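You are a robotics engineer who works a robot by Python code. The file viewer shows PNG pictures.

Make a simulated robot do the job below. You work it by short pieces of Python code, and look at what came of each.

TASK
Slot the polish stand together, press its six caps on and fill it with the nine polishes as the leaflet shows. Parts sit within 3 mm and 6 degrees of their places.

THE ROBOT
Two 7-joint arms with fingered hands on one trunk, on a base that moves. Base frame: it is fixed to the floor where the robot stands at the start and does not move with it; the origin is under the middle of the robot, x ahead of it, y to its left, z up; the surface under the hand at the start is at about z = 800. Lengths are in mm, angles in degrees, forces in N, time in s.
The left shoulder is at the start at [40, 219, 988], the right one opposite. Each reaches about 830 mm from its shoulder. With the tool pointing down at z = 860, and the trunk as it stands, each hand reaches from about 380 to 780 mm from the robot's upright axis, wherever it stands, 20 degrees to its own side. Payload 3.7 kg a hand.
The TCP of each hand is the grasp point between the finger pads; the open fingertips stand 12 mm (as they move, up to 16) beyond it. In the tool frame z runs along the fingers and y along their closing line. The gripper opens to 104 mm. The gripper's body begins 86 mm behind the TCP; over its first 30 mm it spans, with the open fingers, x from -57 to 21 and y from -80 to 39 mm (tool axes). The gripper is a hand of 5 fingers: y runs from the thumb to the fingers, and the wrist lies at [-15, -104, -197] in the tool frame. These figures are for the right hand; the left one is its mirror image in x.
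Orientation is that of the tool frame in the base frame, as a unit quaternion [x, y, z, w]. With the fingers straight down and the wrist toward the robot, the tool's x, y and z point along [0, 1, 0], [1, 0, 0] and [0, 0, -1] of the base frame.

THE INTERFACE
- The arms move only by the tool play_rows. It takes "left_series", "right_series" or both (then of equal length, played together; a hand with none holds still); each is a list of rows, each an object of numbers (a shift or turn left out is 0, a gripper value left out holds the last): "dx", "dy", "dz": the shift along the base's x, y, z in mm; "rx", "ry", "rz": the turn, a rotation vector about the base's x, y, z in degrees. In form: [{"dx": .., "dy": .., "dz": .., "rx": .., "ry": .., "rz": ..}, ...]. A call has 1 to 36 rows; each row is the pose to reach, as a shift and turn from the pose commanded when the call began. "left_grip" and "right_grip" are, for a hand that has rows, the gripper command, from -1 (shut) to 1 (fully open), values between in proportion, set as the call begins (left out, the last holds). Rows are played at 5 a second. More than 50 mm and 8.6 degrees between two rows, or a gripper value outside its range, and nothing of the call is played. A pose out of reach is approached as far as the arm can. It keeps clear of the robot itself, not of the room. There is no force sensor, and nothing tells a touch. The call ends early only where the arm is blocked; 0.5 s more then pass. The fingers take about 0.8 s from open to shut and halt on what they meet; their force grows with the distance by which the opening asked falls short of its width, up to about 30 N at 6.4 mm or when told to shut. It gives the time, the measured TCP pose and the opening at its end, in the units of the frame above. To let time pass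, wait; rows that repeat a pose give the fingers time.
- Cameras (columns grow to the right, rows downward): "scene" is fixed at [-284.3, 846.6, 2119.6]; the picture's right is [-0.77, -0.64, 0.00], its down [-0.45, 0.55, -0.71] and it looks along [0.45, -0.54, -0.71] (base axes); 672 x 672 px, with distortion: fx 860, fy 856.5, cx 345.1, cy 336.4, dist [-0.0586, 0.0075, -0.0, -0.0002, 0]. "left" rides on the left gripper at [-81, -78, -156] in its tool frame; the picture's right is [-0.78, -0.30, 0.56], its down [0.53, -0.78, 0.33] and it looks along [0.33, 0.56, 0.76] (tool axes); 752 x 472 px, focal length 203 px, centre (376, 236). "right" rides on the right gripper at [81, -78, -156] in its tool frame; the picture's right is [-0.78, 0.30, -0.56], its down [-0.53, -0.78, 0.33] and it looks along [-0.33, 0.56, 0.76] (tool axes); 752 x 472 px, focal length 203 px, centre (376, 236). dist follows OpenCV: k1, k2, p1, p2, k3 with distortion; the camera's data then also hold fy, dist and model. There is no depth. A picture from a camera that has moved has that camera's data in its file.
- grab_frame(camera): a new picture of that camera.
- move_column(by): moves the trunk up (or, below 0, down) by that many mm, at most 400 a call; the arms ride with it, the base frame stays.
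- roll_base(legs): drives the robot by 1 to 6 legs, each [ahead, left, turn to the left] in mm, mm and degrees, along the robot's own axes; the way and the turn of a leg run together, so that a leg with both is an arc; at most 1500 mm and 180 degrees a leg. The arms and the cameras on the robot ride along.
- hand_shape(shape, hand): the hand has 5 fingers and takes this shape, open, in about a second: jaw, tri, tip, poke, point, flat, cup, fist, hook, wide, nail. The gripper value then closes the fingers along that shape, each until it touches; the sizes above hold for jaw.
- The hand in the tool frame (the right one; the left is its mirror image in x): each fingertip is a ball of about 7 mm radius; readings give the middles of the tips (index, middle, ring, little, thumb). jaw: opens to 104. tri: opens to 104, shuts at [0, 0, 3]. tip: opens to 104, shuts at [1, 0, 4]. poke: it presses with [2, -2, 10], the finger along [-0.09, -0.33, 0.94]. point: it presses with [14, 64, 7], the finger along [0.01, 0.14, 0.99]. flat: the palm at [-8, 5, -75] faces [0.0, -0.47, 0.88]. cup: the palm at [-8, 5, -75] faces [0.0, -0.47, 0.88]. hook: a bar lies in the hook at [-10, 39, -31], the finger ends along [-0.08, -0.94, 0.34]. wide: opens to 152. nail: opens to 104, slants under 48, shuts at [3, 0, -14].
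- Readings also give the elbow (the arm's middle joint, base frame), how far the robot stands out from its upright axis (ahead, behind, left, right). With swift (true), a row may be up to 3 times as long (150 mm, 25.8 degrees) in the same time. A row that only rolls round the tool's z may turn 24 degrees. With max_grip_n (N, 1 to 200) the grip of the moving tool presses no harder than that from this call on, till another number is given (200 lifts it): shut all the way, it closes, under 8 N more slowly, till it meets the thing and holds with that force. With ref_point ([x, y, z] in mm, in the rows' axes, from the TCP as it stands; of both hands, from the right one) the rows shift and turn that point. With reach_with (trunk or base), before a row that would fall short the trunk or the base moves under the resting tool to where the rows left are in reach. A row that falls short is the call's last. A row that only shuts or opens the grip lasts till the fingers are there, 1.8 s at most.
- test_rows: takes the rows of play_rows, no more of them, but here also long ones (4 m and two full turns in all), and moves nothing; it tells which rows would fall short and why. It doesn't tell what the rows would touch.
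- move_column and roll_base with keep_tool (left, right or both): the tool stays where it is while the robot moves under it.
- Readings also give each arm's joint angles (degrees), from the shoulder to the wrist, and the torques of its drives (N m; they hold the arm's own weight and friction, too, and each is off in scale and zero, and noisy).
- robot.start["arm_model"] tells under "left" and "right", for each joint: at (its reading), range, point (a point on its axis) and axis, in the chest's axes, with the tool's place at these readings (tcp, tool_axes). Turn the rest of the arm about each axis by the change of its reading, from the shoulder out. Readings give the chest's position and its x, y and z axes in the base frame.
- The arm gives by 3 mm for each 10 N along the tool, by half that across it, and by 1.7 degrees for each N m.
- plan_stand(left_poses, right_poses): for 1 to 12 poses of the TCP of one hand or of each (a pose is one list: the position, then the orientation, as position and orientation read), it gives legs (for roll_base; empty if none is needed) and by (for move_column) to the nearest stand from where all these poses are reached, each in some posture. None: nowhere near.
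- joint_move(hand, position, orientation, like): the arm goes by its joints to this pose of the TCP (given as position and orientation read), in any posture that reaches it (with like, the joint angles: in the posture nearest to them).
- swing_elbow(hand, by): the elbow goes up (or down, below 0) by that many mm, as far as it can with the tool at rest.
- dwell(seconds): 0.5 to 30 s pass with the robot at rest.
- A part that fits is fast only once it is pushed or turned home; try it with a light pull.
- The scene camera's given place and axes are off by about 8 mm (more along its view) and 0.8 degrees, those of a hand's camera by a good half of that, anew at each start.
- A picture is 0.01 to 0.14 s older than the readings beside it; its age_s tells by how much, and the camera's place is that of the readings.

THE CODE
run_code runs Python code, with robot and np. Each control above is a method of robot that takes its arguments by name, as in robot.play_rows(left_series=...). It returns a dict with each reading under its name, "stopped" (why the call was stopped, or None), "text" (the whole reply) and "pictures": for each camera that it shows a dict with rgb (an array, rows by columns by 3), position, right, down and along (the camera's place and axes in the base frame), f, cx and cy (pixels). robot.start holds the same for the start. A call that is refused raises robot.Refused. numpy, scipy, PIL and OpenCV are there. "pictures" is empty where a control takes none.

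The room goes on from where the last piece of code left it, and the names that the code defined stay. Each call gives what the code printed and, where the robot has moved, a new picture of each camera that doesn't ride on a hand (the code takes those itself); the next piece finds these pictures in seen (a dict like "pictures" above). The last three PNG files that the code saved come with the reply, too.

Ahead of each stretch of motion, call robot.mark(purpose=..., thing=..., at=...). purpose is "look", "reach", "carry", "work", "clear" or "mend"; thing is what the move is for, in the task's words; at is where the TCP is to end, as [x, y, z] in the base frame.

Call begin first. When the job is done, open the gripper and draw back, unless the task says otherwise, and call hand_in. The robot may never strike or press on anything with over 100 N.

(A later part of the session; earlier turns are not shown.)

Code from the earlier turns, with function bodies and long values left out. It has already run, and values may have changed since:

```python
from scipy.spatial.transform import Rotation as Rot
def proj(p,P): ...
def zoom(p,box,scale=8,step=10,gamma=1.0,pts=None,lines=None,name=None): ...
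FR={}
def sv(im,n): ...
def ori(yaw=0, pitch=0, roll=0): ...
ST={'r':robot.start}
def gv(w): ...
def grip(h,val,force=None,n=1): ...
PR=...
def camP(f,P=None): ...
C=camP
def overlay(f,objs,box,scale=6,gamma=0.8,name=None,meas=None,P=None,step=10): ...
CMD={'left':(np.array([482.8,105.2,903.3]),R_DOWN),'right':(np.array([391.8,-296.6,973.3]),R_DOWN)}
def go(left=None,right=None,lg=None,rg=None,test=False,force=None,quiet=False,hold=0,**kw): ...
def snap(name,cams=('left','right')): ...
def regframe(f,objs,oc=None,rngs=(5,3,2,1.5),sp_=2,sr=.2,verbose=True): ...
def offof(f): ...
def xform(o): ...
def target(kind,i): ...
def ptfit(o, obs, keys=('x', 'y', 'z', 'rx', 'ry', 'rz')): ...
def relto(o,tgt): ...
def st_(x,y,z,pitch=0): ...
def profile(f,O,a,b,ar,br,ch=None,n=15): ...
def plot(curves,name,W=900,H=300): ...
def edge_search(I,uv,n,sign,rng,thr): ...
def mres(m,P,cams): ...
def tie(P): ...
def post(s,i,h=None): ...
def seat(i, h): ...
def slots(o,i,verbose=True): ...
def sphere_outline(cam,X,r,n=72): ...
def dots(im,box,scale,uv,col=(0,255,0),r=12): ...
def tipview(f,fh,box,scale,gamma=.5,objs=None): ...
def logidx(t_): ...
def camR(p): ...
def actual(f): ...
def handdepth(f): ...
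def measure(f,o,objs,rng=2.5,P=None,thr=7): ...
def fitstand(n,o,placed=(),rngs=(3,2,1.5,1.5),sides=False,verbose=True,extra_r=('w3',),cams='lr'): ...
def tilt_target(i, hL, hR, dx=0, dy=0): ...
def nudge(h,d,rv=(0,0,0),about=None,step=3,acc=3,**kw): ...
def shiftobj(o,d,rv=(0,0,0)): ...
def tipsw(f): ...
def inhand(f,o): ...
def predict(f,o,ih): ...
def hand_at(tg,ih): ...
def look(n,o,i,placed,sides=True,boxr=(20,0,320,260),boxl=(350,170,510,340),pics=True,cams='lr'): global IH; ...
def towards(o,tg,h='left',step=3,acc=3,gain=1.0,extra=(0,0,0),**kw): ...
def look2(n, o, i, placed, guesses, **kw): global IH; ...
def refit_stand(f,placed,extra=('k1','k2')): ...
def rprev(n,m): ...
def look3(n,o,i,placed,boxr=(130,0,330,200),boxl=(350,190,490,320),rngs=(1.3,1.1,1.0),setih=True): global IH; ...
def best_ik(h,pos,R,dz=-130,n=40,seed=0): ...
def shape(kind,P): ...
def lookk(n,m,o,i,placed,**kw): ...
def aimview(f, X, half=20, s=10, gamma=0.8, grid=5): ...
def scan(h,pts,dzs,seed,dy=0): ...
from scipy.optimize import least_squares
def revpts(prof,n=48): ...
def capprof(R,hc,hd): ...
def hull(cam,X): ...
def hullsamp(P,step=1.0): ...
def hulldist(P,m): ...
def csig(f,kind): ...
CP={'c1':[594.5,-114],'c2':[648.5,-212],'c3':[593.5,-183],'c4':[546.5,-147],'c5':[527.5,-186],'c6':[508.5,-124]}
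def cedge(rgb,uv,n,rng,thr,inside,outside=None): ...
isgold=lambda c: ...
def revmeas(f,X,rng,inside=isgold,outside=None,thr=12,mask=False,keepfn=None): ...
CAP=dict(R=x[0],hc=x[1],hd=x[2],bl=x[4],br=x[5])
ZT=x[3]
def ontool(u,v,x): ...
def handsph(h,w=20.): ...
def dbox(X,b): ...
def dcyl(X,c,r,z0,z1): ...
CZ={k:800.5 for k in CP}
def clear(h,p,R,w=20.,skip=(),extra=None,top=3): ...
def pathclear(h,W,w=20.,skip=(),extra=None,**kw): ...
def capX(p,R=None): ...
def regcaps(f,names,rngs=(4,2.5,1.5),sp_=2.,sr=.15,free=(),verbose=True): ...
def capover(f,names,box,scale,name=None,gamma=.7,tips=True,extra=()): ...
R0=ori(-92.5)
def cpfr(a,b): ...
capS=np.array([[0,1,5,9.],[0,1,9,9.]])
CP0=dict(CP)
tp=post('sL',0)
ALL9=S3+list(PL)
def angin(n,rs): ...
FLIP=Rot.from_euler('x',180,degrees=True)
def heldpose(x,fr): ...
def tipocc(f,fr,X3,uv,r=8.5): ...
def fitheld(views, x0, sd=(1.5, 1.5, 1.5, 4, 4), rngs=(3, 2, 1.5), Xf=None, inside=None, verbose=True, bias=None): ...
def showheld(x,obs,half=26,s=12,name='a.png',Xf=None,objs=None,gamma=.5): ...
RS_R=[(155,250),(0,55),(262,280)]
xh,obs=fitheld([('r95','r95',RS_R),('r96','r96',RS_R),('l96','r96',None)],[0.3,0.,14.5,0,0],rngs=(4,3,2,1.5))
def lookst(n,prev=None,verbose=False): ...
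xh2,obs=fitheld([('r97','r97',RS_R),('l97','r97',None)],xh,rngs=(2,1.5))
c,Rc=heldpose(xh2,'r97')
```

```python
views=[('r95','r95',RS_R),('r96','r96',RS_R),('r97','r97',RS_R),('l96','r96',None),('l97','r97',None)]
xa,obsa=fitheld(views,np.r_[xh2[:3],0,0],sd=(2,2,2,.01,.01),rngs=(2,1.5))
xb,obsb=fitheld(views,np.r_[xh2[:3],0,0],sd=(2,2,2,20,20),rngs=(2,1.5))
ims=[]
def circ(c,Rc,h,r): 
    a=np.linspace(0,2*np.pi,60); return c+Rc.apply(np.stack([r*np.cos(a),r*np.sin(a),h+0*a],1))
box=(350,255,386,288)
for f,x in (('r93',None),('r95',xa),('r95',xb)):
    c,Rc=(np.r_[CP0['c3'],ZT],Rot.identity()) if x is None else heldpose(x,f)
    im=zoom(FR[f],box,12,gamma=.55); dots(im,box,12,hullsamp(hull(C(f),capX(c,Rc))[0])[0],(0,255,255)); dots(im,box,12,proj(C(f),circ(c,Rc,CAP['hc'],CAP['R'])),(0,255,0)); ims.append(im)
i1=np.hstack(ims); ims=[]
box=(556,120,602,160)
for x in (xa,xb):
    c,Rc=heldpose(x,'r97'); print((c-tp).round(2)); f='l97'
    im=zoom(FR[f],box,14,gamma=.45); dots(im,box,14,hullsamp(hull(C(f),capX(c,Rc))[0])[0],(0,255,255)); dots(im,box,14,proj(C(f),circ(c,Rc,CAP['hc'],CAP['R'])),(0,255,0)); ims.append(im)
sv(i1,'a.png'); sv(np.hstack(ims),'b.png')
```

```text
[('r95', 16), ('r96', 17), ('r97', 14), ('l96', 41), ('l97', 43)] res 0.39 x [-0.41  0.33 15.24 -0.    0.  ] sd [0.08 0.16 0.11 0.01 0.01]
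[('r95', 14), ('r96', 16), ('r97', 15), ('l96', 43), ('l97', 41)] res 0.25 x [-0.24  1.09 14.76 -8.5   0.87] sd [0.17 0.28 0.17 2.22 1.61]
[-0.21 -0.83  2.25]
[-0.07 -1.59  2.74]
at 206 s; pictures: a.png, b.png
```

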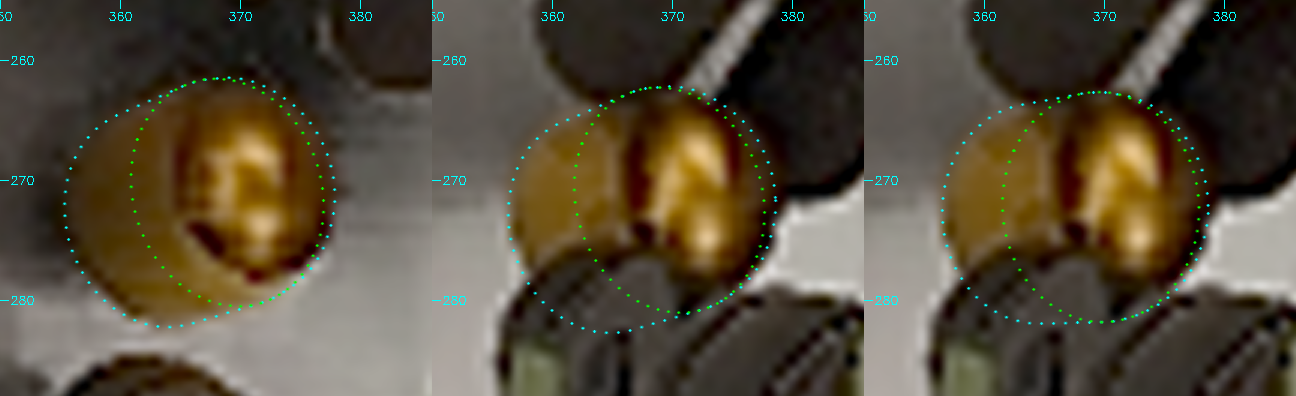

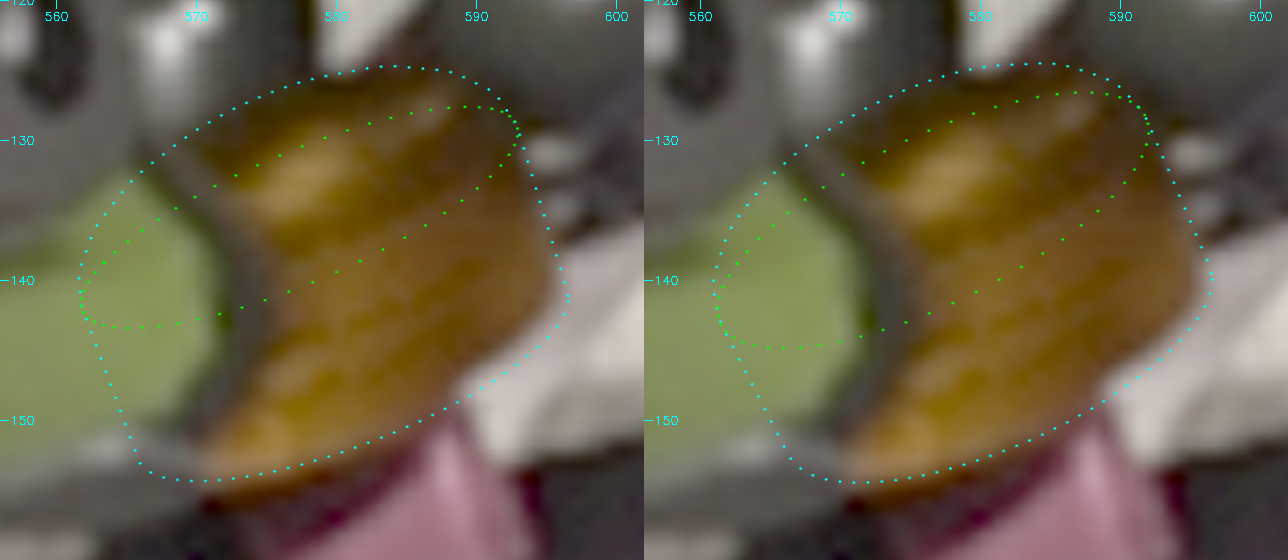

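```python
xh=(xb*0.7+xa*0.3)
c,Rc=heldpose(xh,'r97'); print((c-tp).round(2))
cc=CMD['right'][0]+CMD['right'][1].apply(xh[:3])
nudge('right',(0.1,1.0,-1.0),rv=(5.5,0,0),about=cc)
lookst('98','97')
xh2,obs=fitheld([('r98','r98',RS_R),('l98','r98',None)],xh,rngs=(2,1.5))
showheld(xh2,obs,half=30,s=10,objs=['sL','kA'])
for x in (xh,xh2):
    c,Rc=heldpose(x,'r98'); print('cap base - tip top',(c-tp).round(2),'axis',Rc.apply([0,0,1]).round(3))
```

```text
[-0.11 -1.36  2.59]
right t 208.4 p [352.2  54.8 884.4] -cmd [-0.1  0.8  0.9] [-0.11 -0.01  0.09] w 9.1 q [115.8, -8.8, -100.6, 86.0, -61.7, 110.1, 2.1] tq [12.21, 2.99, 5.13, -2.93, 0.1, 0.74, 0.04] el [322.6, -150.0, 1141.2]
fr r [0.69, 1.13, -1.03, -0.15, -0.22, 0.1] l [1.2, -2.14, 0.48, -0.03, 0.04, -0.06] off [ 0.09 -0.26 -1.19]
[('r98', 14), ('l98', 44)] res 0.32 x [ 0.22  1.81 14.68 -9.12  4.25] sd [0.25 0.46 0.25 2.92 1.95]
cap base - tip top [ 0.55 -0.07  1.93] axis [-0.012  0.015  1.   ]
cap base - tip top [ 1.02 -1.04  2.06] axis [-0.073  0.073  0.995]
at 208 s; pictures: scene, a.png
```

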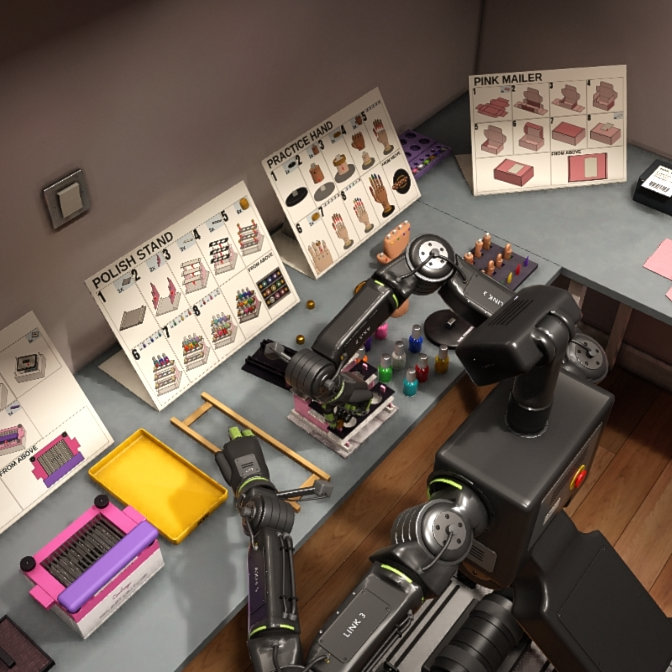

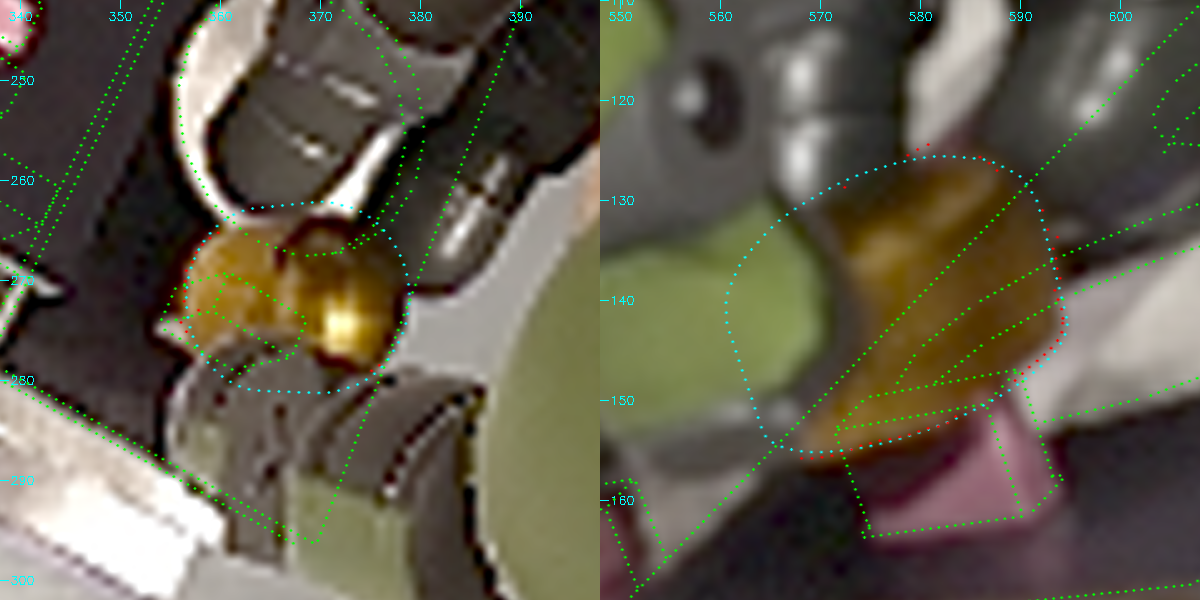

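```python
robot.mark(purpose='work',thing='gold cap 1',at=[352,55,869])
p0,Rq=CMD['right']
go(right=[(p0+[-0.7,0.4,-1.5],Rq,1.5),(p0+[-0.7,0.4,-7],Rq,2)],acc=2)
lookst('99','98')
xh2,obs=fitheld([('r99','r99',RS_R),('l99','r99',None)],xh,rngs=(3,2,1.5))
showheld(xh2,obs,half=30,s=10,objs=['sL','kA'])
for x in (xh,xh2):
    c,Rc=heldpose(x,'r99'); print('cap base - tip top',(c-tp).round(2),'axis',Rc.apply([0,0,1]).round(3))
print(ST['r']['right_fingertips'])
```

```text
right t 209.6 p [350.3  54.1 878.9] -cmd [-1.3 -0.3  2.4] [-0.12 -0.12  0.09] w 8.9 q [115.5, -8.9, -100.8, 86.6, -61.9, 109.5, 2.8] tq [11.82, 2.68, 4.06, -2.4, 0.29, 0.47, 0.01] el [324.0, -151.8, 1135.6]
fr r [-0.8, 0.62, -0.77, -0.14, -0.26, 0.08] l [1.38, -2.21, 0.41, -0.04, 0.03, -0.08] off [-1.31 -0.56  1.19]
[('r99', 16), ('l99', 43)] res 0.22 x [ 1.06  1.31 15.   -4.54  7.  ] sd [0.21 0.39 0.22 2.5  1.6 ]
cap base - tip top [-1.55  0.04 -2.68] axis [-0.012  0.015  1.   ]
cap base - tip top [-0.22 -0.45 -2.82] axis [-0.125 -0.004  0.992]
[[8.4, 9.7, 4.1], [-8.8, 11.6, 4.2], [-25.2, -3.9, -64.2], [-36.6, -6.8, -70.9], [0.3, -14.6, 2.5]]
at 210 s; pictures: scene, a.png
```

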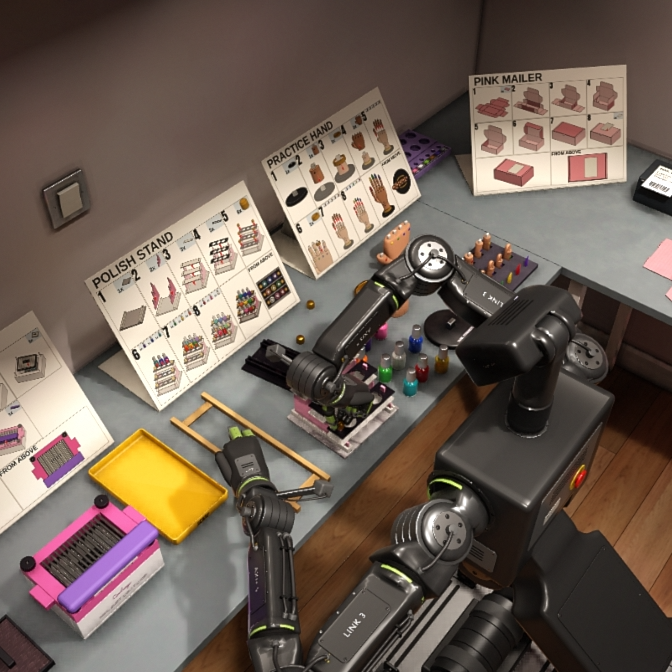

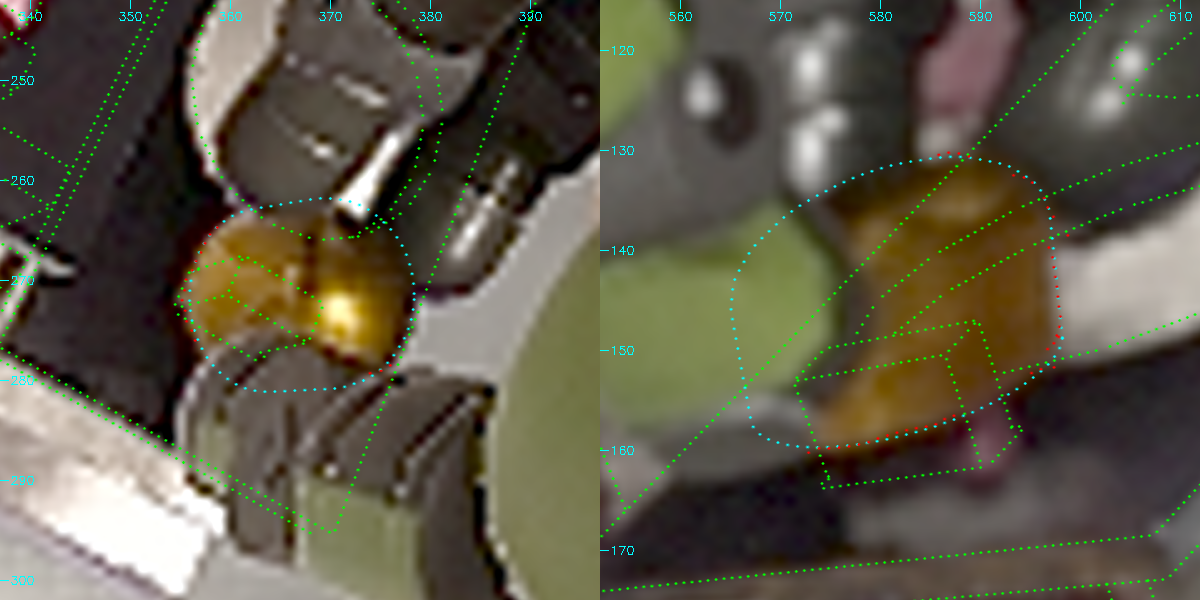

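```python
p0,Rq=CMD['right']
go(right=[(p0+[1.2,0.0,-1.0],Rq,1.5),(p0+[1.2,0.0,-6],Rq,2)],acc=2)
def capchk(n,prev,x,rngs=(3,2,1.5),objs=('sL','kA'),name='a.png'):
    lookst(n,prev)
    x2,obs=fitheld([('r'+n,'r'+n,RS_R),('l'+n,'r'+n,None)],x,rngs=rngs)
    showheld(x2,obs,half=30,s=10,objs=list(objs),name=name)
    for xx in (x,x2):
        c,Rc=heldpose(xx,'r'+n); print('cap base - tip top',(c-tp).round(2),'axis',Rc.apply([0,0,1]).round(3))
    print([ST['r']['right_fingertips'][i] for i in(0,1,4)])
    return x2
xh2=capchk('100','99',xh)
```

```text
right t 210.6 p [350.6  51.3 873.7] -cmd [-2.2 -3.1  3.2] [-0.12 -0.12  0.09] w 9.0 q [112.3, -8.4, -99.0, 86.8, -64.6, 111.3, 4.0] tq [10.59, 2.44, 4.34, -1.84, 0.08, 0.21, 0.07] el [329.3, -153.8, 1122.1]
fr r [0.04, 0.11, -0.89, -0.17, -0.23, 0.05] l [1.08, -2.4, -0.09, -0.07, -0.04, -0.04] off [-1.41 -1.17  1.22]
[('r100', 15), ('l100', 32)] res 0.31 x [ 0.4   1.19 14.81 -4.76  2.68] sd [0.22 0.39 0.25 2.65 1.9 ]
cap base - tip top [-0.44 -0.58 -8.66] axis [-0.013  0.016  1.   ]
cap base - tip top [ 0.23 -0.94 -8.59] axis [-0.05  -0.004  0.999]
[[8.4, 9.7, 4.1], [-9.2, 11.4, 2.7], [0.3, -14.6, 2.5]]
at 211 s; pictures: scene, a.png
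```

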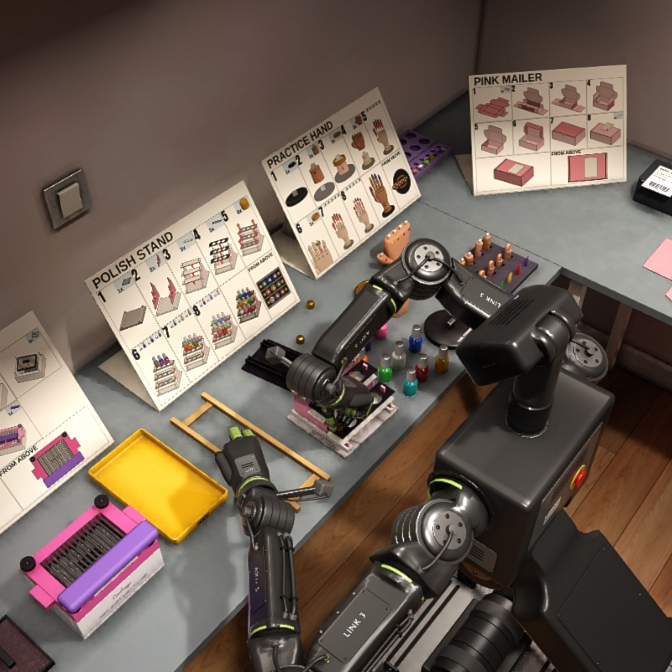

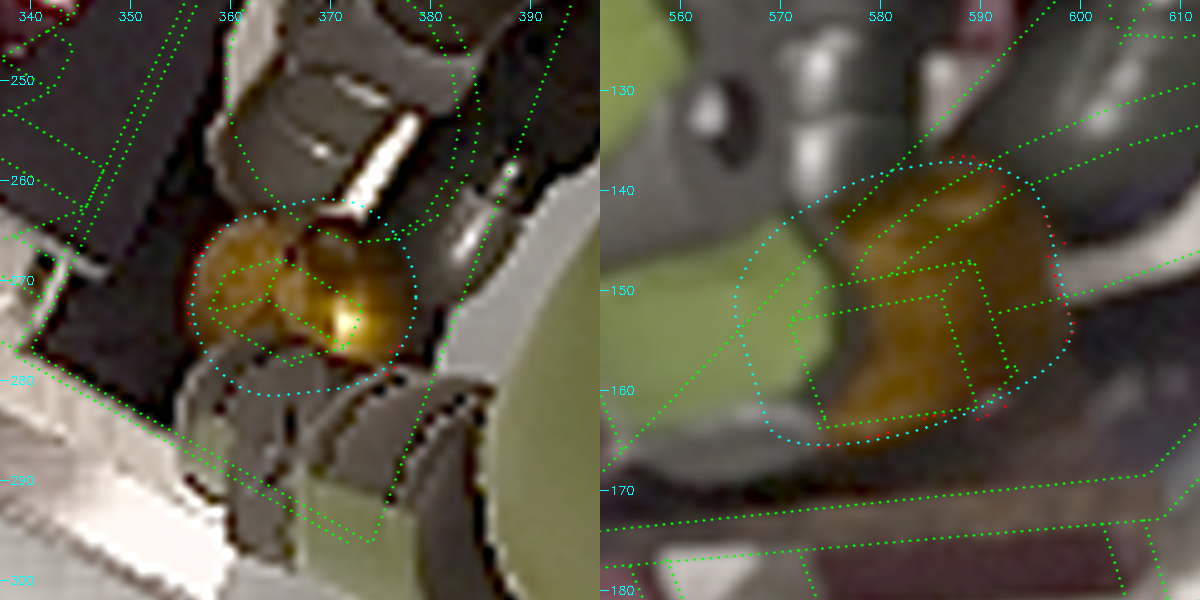

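```python
p0,Rq=CMD['right']
go(right=[(p0+[0.4,0.7,-2.0],Rq,1.5),(p0+[0.4,0.7,-6.5],Rq,2)],acc=2,rg=-1,force=16,hold=1)
xh2=capchk('101','100',xh)
print(ST['r']['chest position'])
```

```text
right t 211.7 p [351.   54.8 870.7] -cmd [-2.2 -0.3  6.7] [-0.23 -0.22 -0.15] w 9.2 q [112.0, -8.9, -99.1, 86.3, -64.9, 111.3, 4.0] tq [8.2, 0.41, 2.47, -1.61, -0.08, -0.89, 0.01] el [328.6, -153.0, 1123.8]
fr r [0.06, -1.07, 1.51, 0.29, -0.34, 0.08] l [0.57, 0.2, -0.3, -0.0, -0.0, -0.0] off [-1.92 -1.36  6.72]
[('r101', 13), ('l101', 12)] res 0.26 x [ 0.11  0.78 14.13  3.39  0.28] sd [0.29 0.55 0.29 3.95 2.75]
cap base - tip top [-0.49  0.03 -9.66] axis [-0.017  0.01   1.   ]
cap base - tip top [-0.1   0.02 -8.88] axis [-0.018 -0.153  0.988]
[[8.9, 8.8, 4.7], [-9.2, 11.4, 2.7], [0.6, -13.0, 3.0]]
[-0.5, 2.6, 1007.2]
at 212 s; pictures: scene, a.png
```

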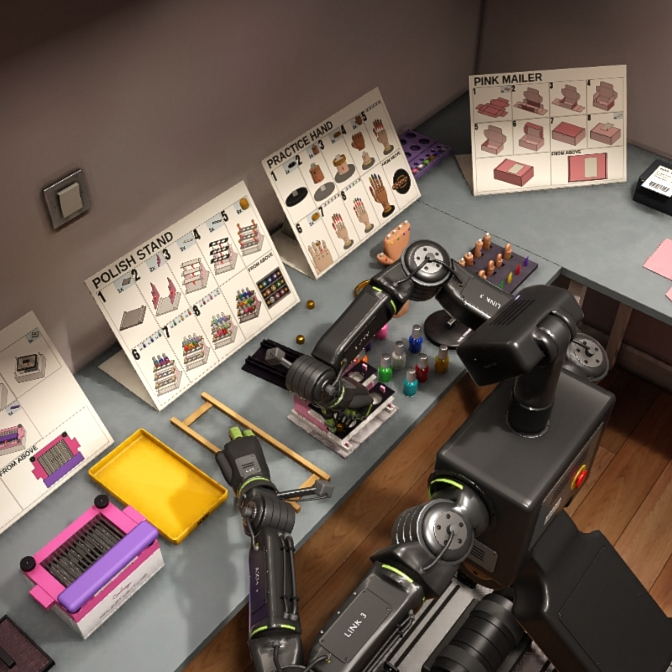

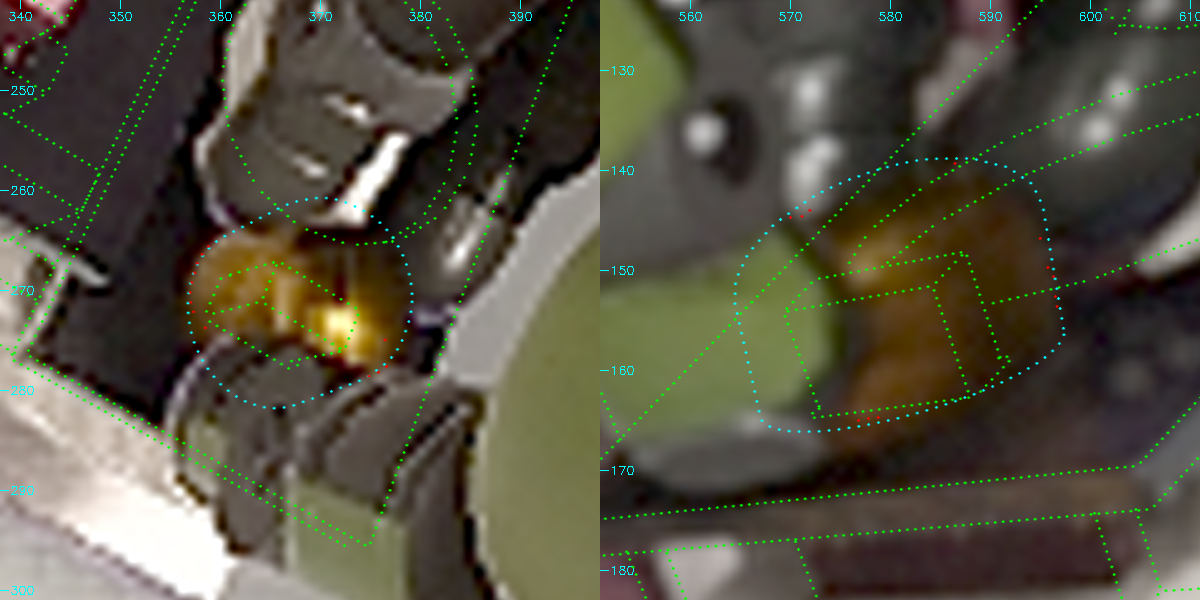

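```python
p0,Rq=CMD['right']
go(right=[(p0+[-0.3,0,10.5],Rq,3)],acc=3)
snap('102')
box=(530,120,650,205)
sv(np.vstack([zoom(FR['l101'],box,7,gamma=.55),zoom(FR['l102'],box,7,gamma=.55)]),'a.png')
print([ST['r']['right_fingertips'][i] for i in(0,1,4)])
```

```text
right t 212.8 p [352.5  56.1 874. ] -cmd [-0.4  1.  -0.5] [-0.34  0.   -0.02] w 9.1 q [112.3, -8.9, -98.9, 85.8, -64.6, 111.7, 3.6] tq [13.38, 2.94, 5.59, -3.09, -0.27, 0.58, 0.11] el [330.0, -148.8, 1125.1]
[[8.9, 8.8, 4.7], [-9.2, 11.4, 2.7], [0.6, -13.0, 3.0]]
at 213 s; pictures: scene, a.png
```

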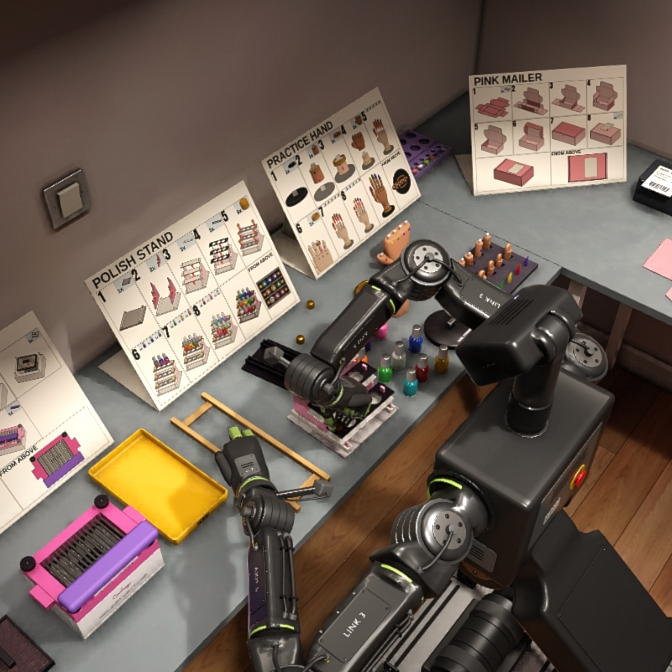

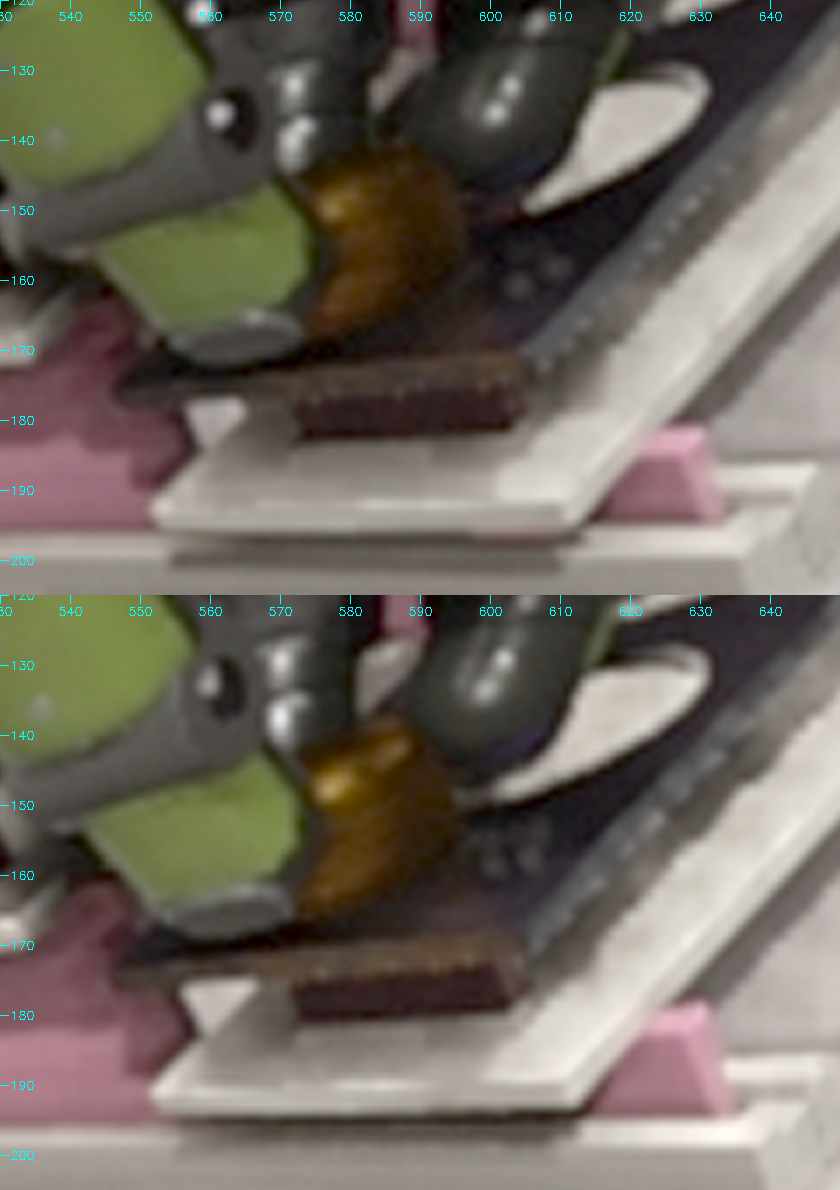

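```python
p0,Rq=CMD['right']
go(right=[(p0+[0,-0.3,-5.0],Rq,3)],acc=3)
robot.mark(purpose='clear',thing='gold cap 1',at=[352,55,915])
grip('right',gv(30),force=200,n=2)
CP['s1']=tp[:2].copy(); CZ['s1']=tp[2]-10.1
R2=ori(-80)
tgt=np.r_[CP['c2'],ZT]
p0,Rq=CMD['right']
W=[(p0+[0,0,22],Rq,12),(np.array([370,35,945.]),R0,35),(np.array([470,-70,965.]),R0,45),(np.array([600,-175,905.]),R2,45),(tgt+[3.5,2,62],R2,30),(tgt+[3.5,2,32],R2,14)]
pathclear('right',W,w=30)
print(clear('right',tgt+[0.5,.8,12],R2,w=30,skip=('c2',)))
go(right=W,test=True)
```

```text
right t 213.5 p [352.4  55.2 871.4] -cmd [-0.5  0.4  1.9] [-0.23 -0.11 -0.03] w 9.3 q [112.1, -8.8, -99.0, 86.2, -64.8, 111.4, 3.9] tq [10.36, 2.27, 4.12, -2.44, -0.26, -0.01, 0.06] el [330.0, -150.3, 1122.5]
right t 215.2 p [352.7  53.  868.9] -cmd [-0.2 -1.8 -0.6] [-0.34 -0.12  0.09] w 30.4 q [111.9, -8.8, -99.2, 86.4, -65.0, 111.1, 4.0] tq [12.41, 2.53, 5.35, -2.8, 0.17, 0.64, 0.07] el [333.3, -152.8, 1123.1]
  tips [[8.9, 22.1, 4.4], [-9.4, 22.0, 4.3], [-25.3, -7.3, -55.5], [-35.1, -7.5, -61.5], [0.1, -23.1, 2.4]]
7kB 8kB 15kB 37sL 30kC 30kC 26sR 38kC 56kC 80pur 89c1 76c2 57c2 42c2 31c2 19c2 11c2
[(22.5, 'leaf', [8, 22, 4]), (59.9, 'c1', [0, -38, -37]), (81.6, 'c4', [0, -38, -37])]
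17 rows: every row is in reach
right fingertips at the last pose, as now bent (base frame): [[661.0, -230.0, 828.0], [644.0, -233.0, 828.0], [623.0, -207.0, 887.0], [612.0, -208.0, 894.0], [645.0, -187.0, 829.0]]
at 216 s; pictures: scene
```

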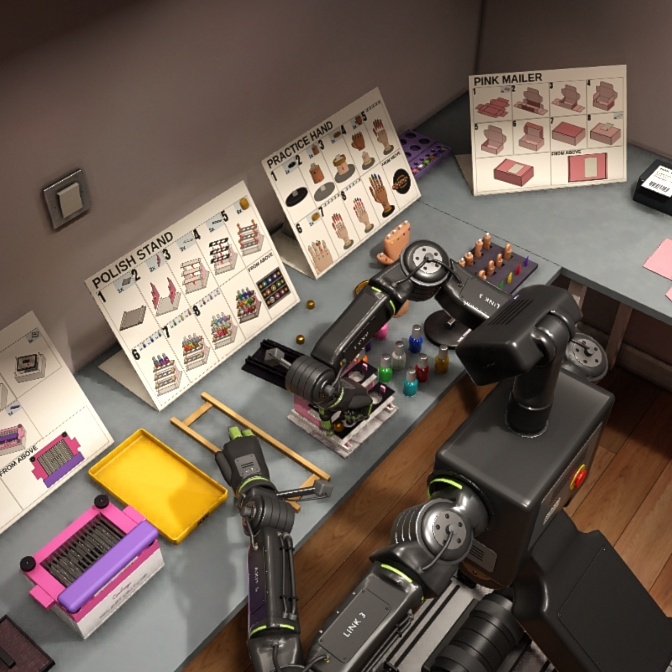

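```python
snap('103')
robot.mark(purpose='reach',thing='gold cap 2',at=[646,-210,813])
go(right=W)
snap('104')
for i in range(6): PR['fr.r104.%d'%i]=PR['fr.r94.%d'%i]; PR['fr.l104.%d'%i]=0.
regframe('l104',ALL9,rngs=(4,3,2,1.5,1.5))
box=(500,100,660,205)
im=overlay('l104',ALL9,box,7); dots(im,box,7,hullsamp(hull(C('l104'),capX(np.r_[CP['s1'],CZ['s1']]))[0])[0],(0,255,255)); sv(im,'a.png')
regcaps('r104',['c1','c2','c4','c6','c5'])
p,R=actual('r104'); print('TCP-cap',(p-np.r_[CP['c2'],ZT]).round(2),offof('r104'))
capover('r104',['c1','c2','c4','c5','c6'],(300,220,500,430),5,'b.png')
```

```text
right t 219.4 p [ 647.8 -210.1  830. ] -cmd [-1.2 -1.2 -2.4] [ 0.12 -0.1  -0.13] w 30.3 q [103.1, 6.2, -123.0, 42.1, -92.2, 93.0, -68.5] tq [18.58, 0.06, 2.87, -3.71, -0.63, 0.28, 0.11] el [351.5, -234.6, 1072.3]
l104 B:384/537(0.24) sR:99/116(0.26) sL:101/162(0.34) wA:169/207(0.29) wB:73/170(0.20) wC:118/188(0.22) kA:344/531(0.18) kB:259/386(0.13) kC:184/306(0.33)
r104 [('c1', 96), ('c2', 28), ('c4', 76), ('c6', 89), ('c5', 58)] res 0.14 fr [-1.72  1.1  -1.44 -0.15  0.07 -0.07] sd [0.23 0.42 0.3 ]
TCP-cap [-0.84  0.78 28.68] (array([-4.3395245 , -1.22027532, -3.32242866]), array([-0.15450642,  0.00960104, -0.13787784]))
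at 219 s; pictures: scene, a.png, b.png
```

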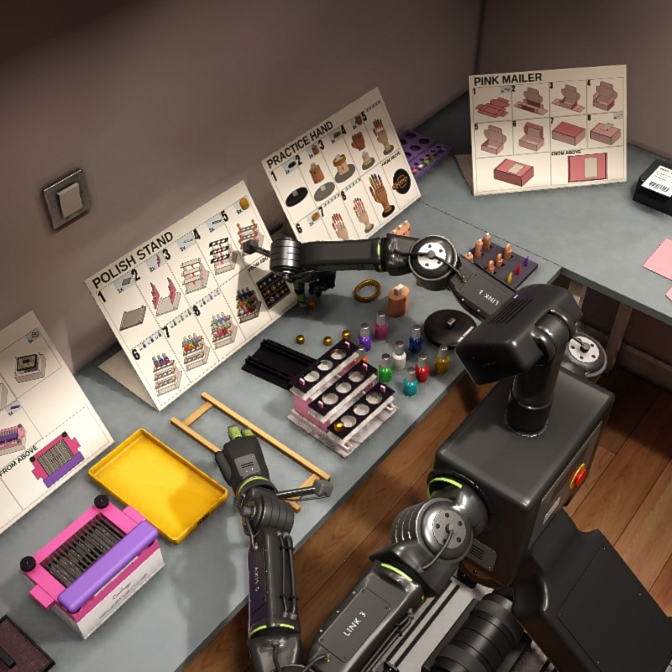

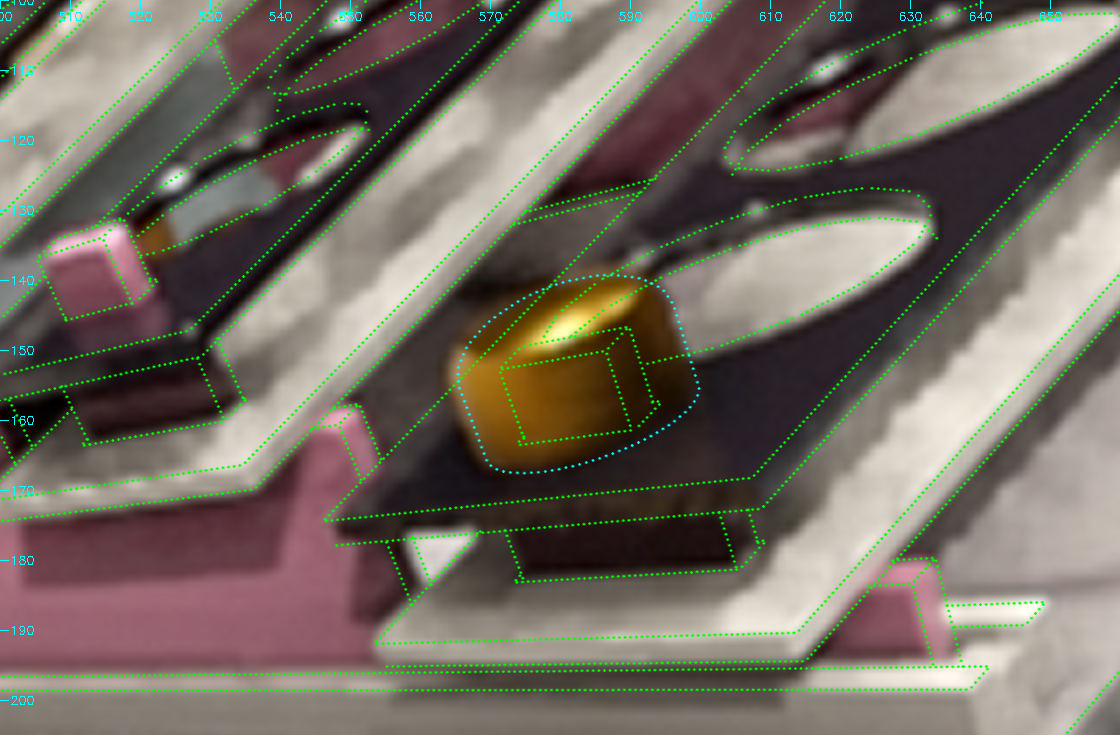

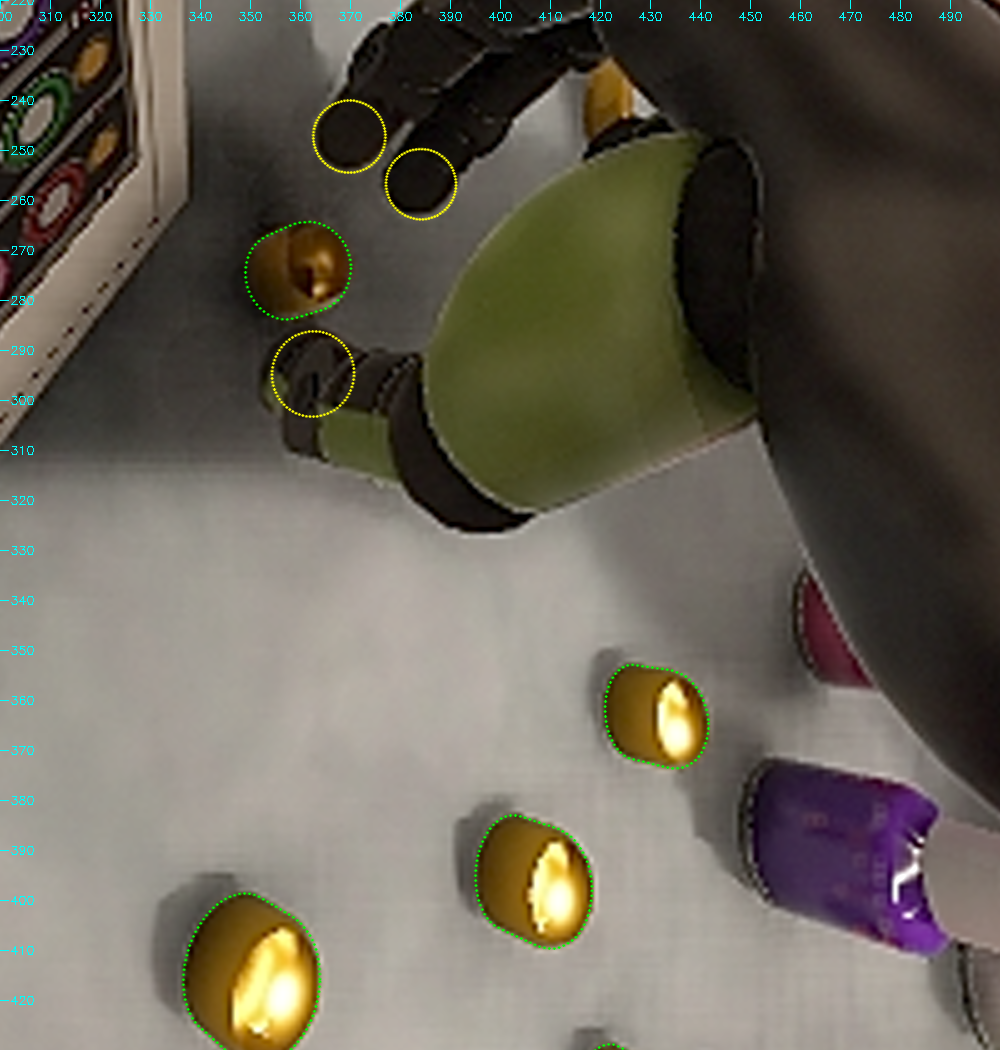

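```python
p0,Rq=CMD['right']
go(right=[(p0+[1.9,0.3,-8],Rq,6),(p0+[1.9,0.3,-18.5],Rq,5)],acc=3)
snap('105',('right',)); cpfr('r105','r104')
regcaps('r105',['c1','c2','c4','c6','c5'])
p,R=actual('r105'); print('TCP-cap',(p-np.r_[CP['c2'],ZT]).round(2),offof('r105'), 'cap in tool',R.inv().apply(np.r_[CP['c2'],ZT]-p).round(2))
capover('r105',['c1','c2','c4','c5','c6'],(330,230,420,320),9,'b.png')
```

```text
right t 220.8 p [ 649.6 -209.1  813.5] -cmd [-1.3 -0.5 -0.4] [ 0.12 -0.1  -0.24] w 30.3 q [101.1, 5.6, -123.3, 40.8, -92.7, 91.8, -68.1] tq [18.03, -0.6, 2.71, -4.07, -0.66, 0.26, 0.07] el [353.3, -230.3, 1057.4]
r105 [('c1', 106), ('c2', 30), ('c4', 82), ('c6', 84), ('c5', 62)] res 0.135 fr [-2.74 -0.64 -2.15 -0.17  0.14 -0.04] sd [0.2  0.36 0.28]
TCP-cap [ 0.97  1.54 12.21] (array([-4.43139363, -0.76163066, -1.29038843]), array([-0.21390523, -0.02710302, -0.18527619])) cap in tool [-1.21  1.3  12.21]
at 221 s; pictures: scene, b.png
```

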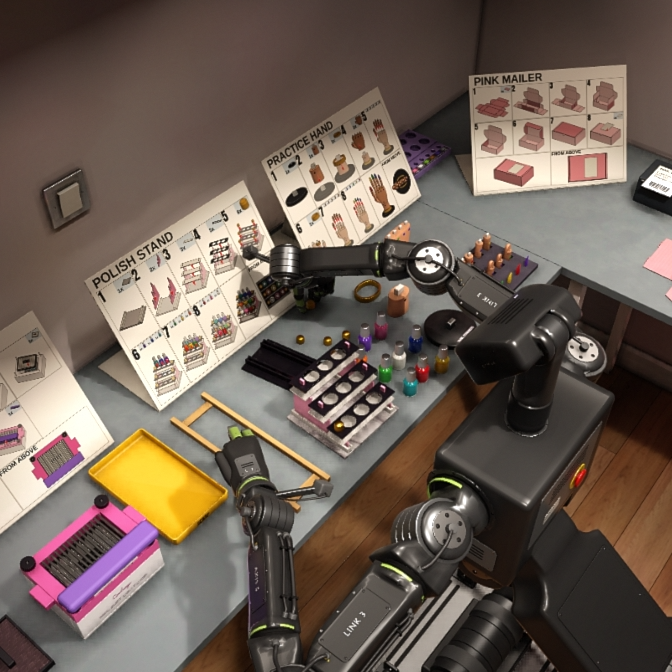

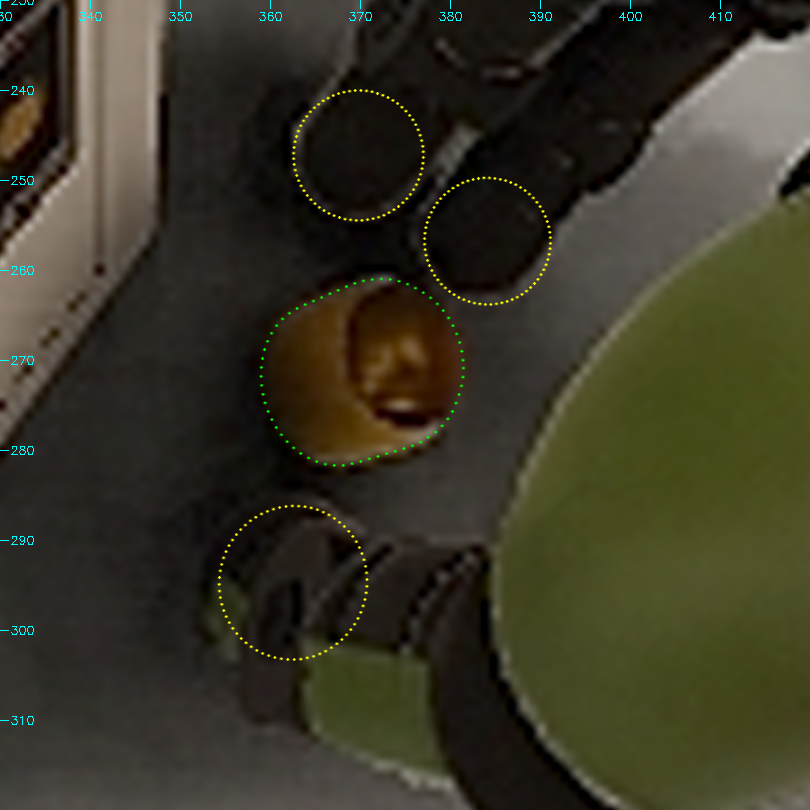

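```python
grip('right',-1,force=7,n=5)
snap('106',('right',)); cpfr('r106','r105')
robot.mark(purpose='carry',thing='gold cap 2',at=[346,-73,868])
p0,Rq=CMD['right']
go(right=[(p0+[0,0,10],Rq,5),(p0+[-5,3,35],Rq,12)],acc=4)
snap('107',('right',)); cpfr('r107','r106')
print([ST['r']['right_fingertips'][i] for i in(0,1,4)])
CP.pop('c2')
x1,obs=fitheld([('r107','r107',RS_R)],[-0.5,0.8,13.5,0,0],sd=(1.5,1.5,.7,5,5),rngs=(3,2,1.5))
showheld(x1,obs+[('r106','r106',np.zeros((0,2)))],half=22,s=14)
```

```text
right t 222.7 p [ 649.5 -209.   813.8] -cmd [-1.4 -0.4 -0.1] [ 0.12 -0.1  -0.24] w 9.2 q [101.1, 5.6, -123.2, 40.7, -92.6, 91.8, -68.2] tq [17.78, -0.82, 2.48, -3.56, -0.59, 0.25, 0.11] el [353.3, -230.3, 1057.4]
  tips [[8.0, 9.0, 3.4], [-8.9, 11.3, 4.9], [-24.9, -7.0, -60.3], [-36.0, -7.4, -66.6], [-0.6, -15.1, 2.9]]
right t 224.4 p [ 645.9 -206.4  848.7] -cmd [-0.  -0.8 -0.2] [ 0.01 -0.11 -0.13] w 8.7 q [104.9, 6.3, -122.3, 42.7, -91.9, 94.8, -69.0] tq [17.84, -0.25, 3.13, -4.06, -0.61, 0.32, 0.06] el [348.6, -237.4, 1081.3]
[[9.1, 8.1, 3.9], [-8.9, 11.3, 4.9], [-0.6, -15.1, 2.9]]
[('r107', 11)] res 0.08 x [-1.62  0.22 13.47 -0.69  0.69] sd [0.5  0.73 0.68 4.9  4.94]
at 224 s; pictures: scene, a.png
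```

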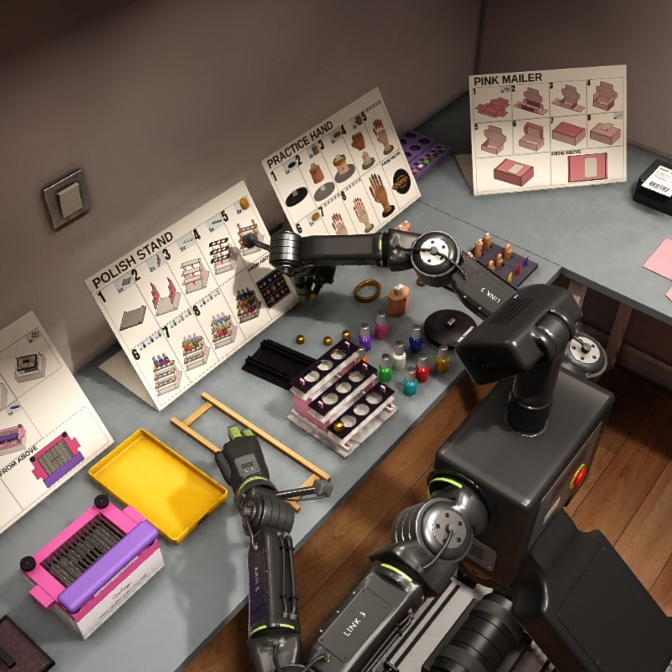

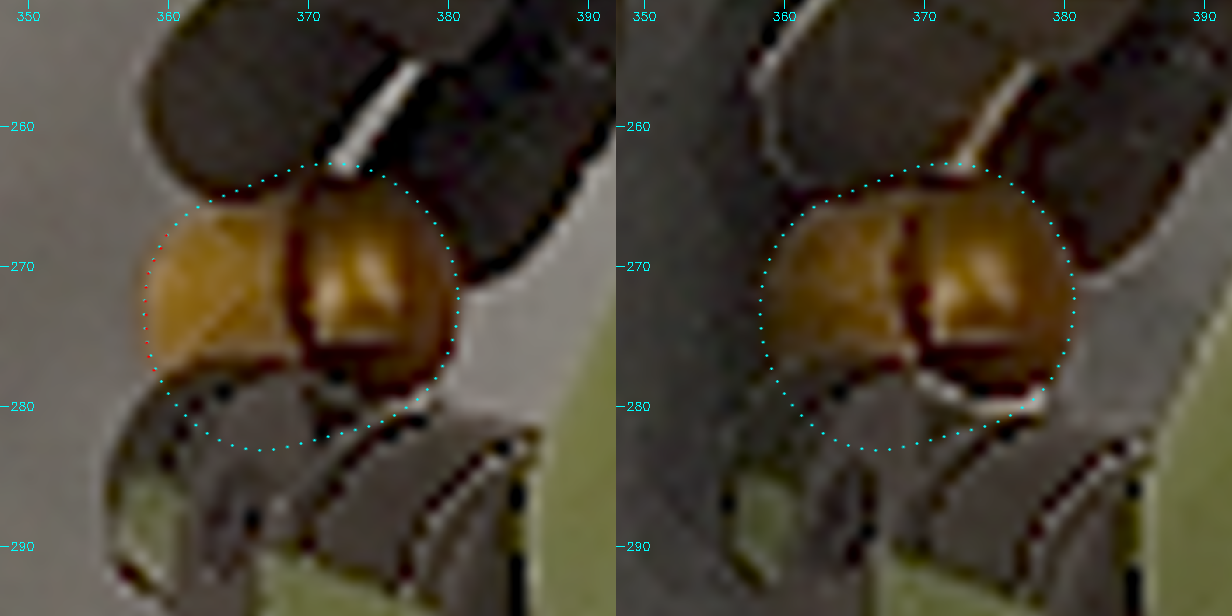

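```python
tp=post('sR',0); print(tp)
for yw in (-80,-92.5,-100,-110,-120):
    print(yw,clear('right',tp+[0,0,3.3],ori(yw),w=10,skip=('sR','kA')),clear('right',tp+[0,0,3.3],ori(yw),w=28,skip=('sR','kA'),top=2))
R1=ori(-100)
def hover(tp,R,x,h,off=(-0.5,0,-2.5)): return tp-R.apply(x[:3])+[0,0,h]-np.array(off)
ph=hover(tp,R1,x1,5); print(ph)
W=[(np.array([600,-190,895.]),Rq,35),(np.array([450,-150,925.]),R0,45),(ph+[10,-12,32],R1,35),(ph+[0,0,18],R1,20),(ph,R1,10)]
pathclear('right',W,w=10,extra=capS)
go(right=W,test=True)
```

```text
[346.15913747 -73.11750125 865.46958394]
-80 [(4.8, 'kB', [9, 24, -17]), (7.8, 'wB', [8, 12, 4]), (22.6, 'wA', [8, 12, 4])] [(6.9, 'wB', [8, 21, 4]), (8.9, 'kB', [9, 30, -9])]
-92.5 [(9.9, 'kB', [9, 21, -9]), (10.3, 'wB', [8, 12, 4]), (22.6, 'wA', [8, 12, 4])] [(11.9, 'wB', [8, 21, 4]), (15.0, 'kB', [9, 30, -9])]
-100 [(12.0, 'wB', [8, 12, 4]), (12.4, 'kB', [0, -26, -25]), (22.6, 'wA', [8, 12, 4])] [(11.5, 'kB', [0, -31, -18]), (14.8, 'wB', [8, 21, 4])]
-110 [(8.4, 'kB', [0, -26, -25]), (14.4, 'wB', [8, 12, 4]), (22.6, 'wA', [-8, 12, 4])] [(6.2, 'kB', [0, -31, -18]), (12.1, 'wB', [0, -21, 3])]
-120 [(4.7, 'kB', [0, -26, -25]), (12.3, 'wB', [0, -17, -8]), (22.6, 'wA', [-8, 12, 4])] [(1.1, 'kB', [0, -31, -18]), (8.7, 'wB', [0, -21, 3])]
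[348.29366849 -73.17943659 886.4375836 ]
47lea 74lea 78c4 59pur 38pur 36kC 24kC 12kC 17sR 16kB 14kB 10kB 3sR
13 rows: every row is in reach
right fingertips at the last pose, as now bent (base frame): [[355.0, -83.0, 882.0], [337.0, -84.0, 882.0], [324.0, -65.0, 950.0], [312.0, -62.0, 956.0], [350.0, -59.0, 883.0]]
at 224 s; pictures: scene
```

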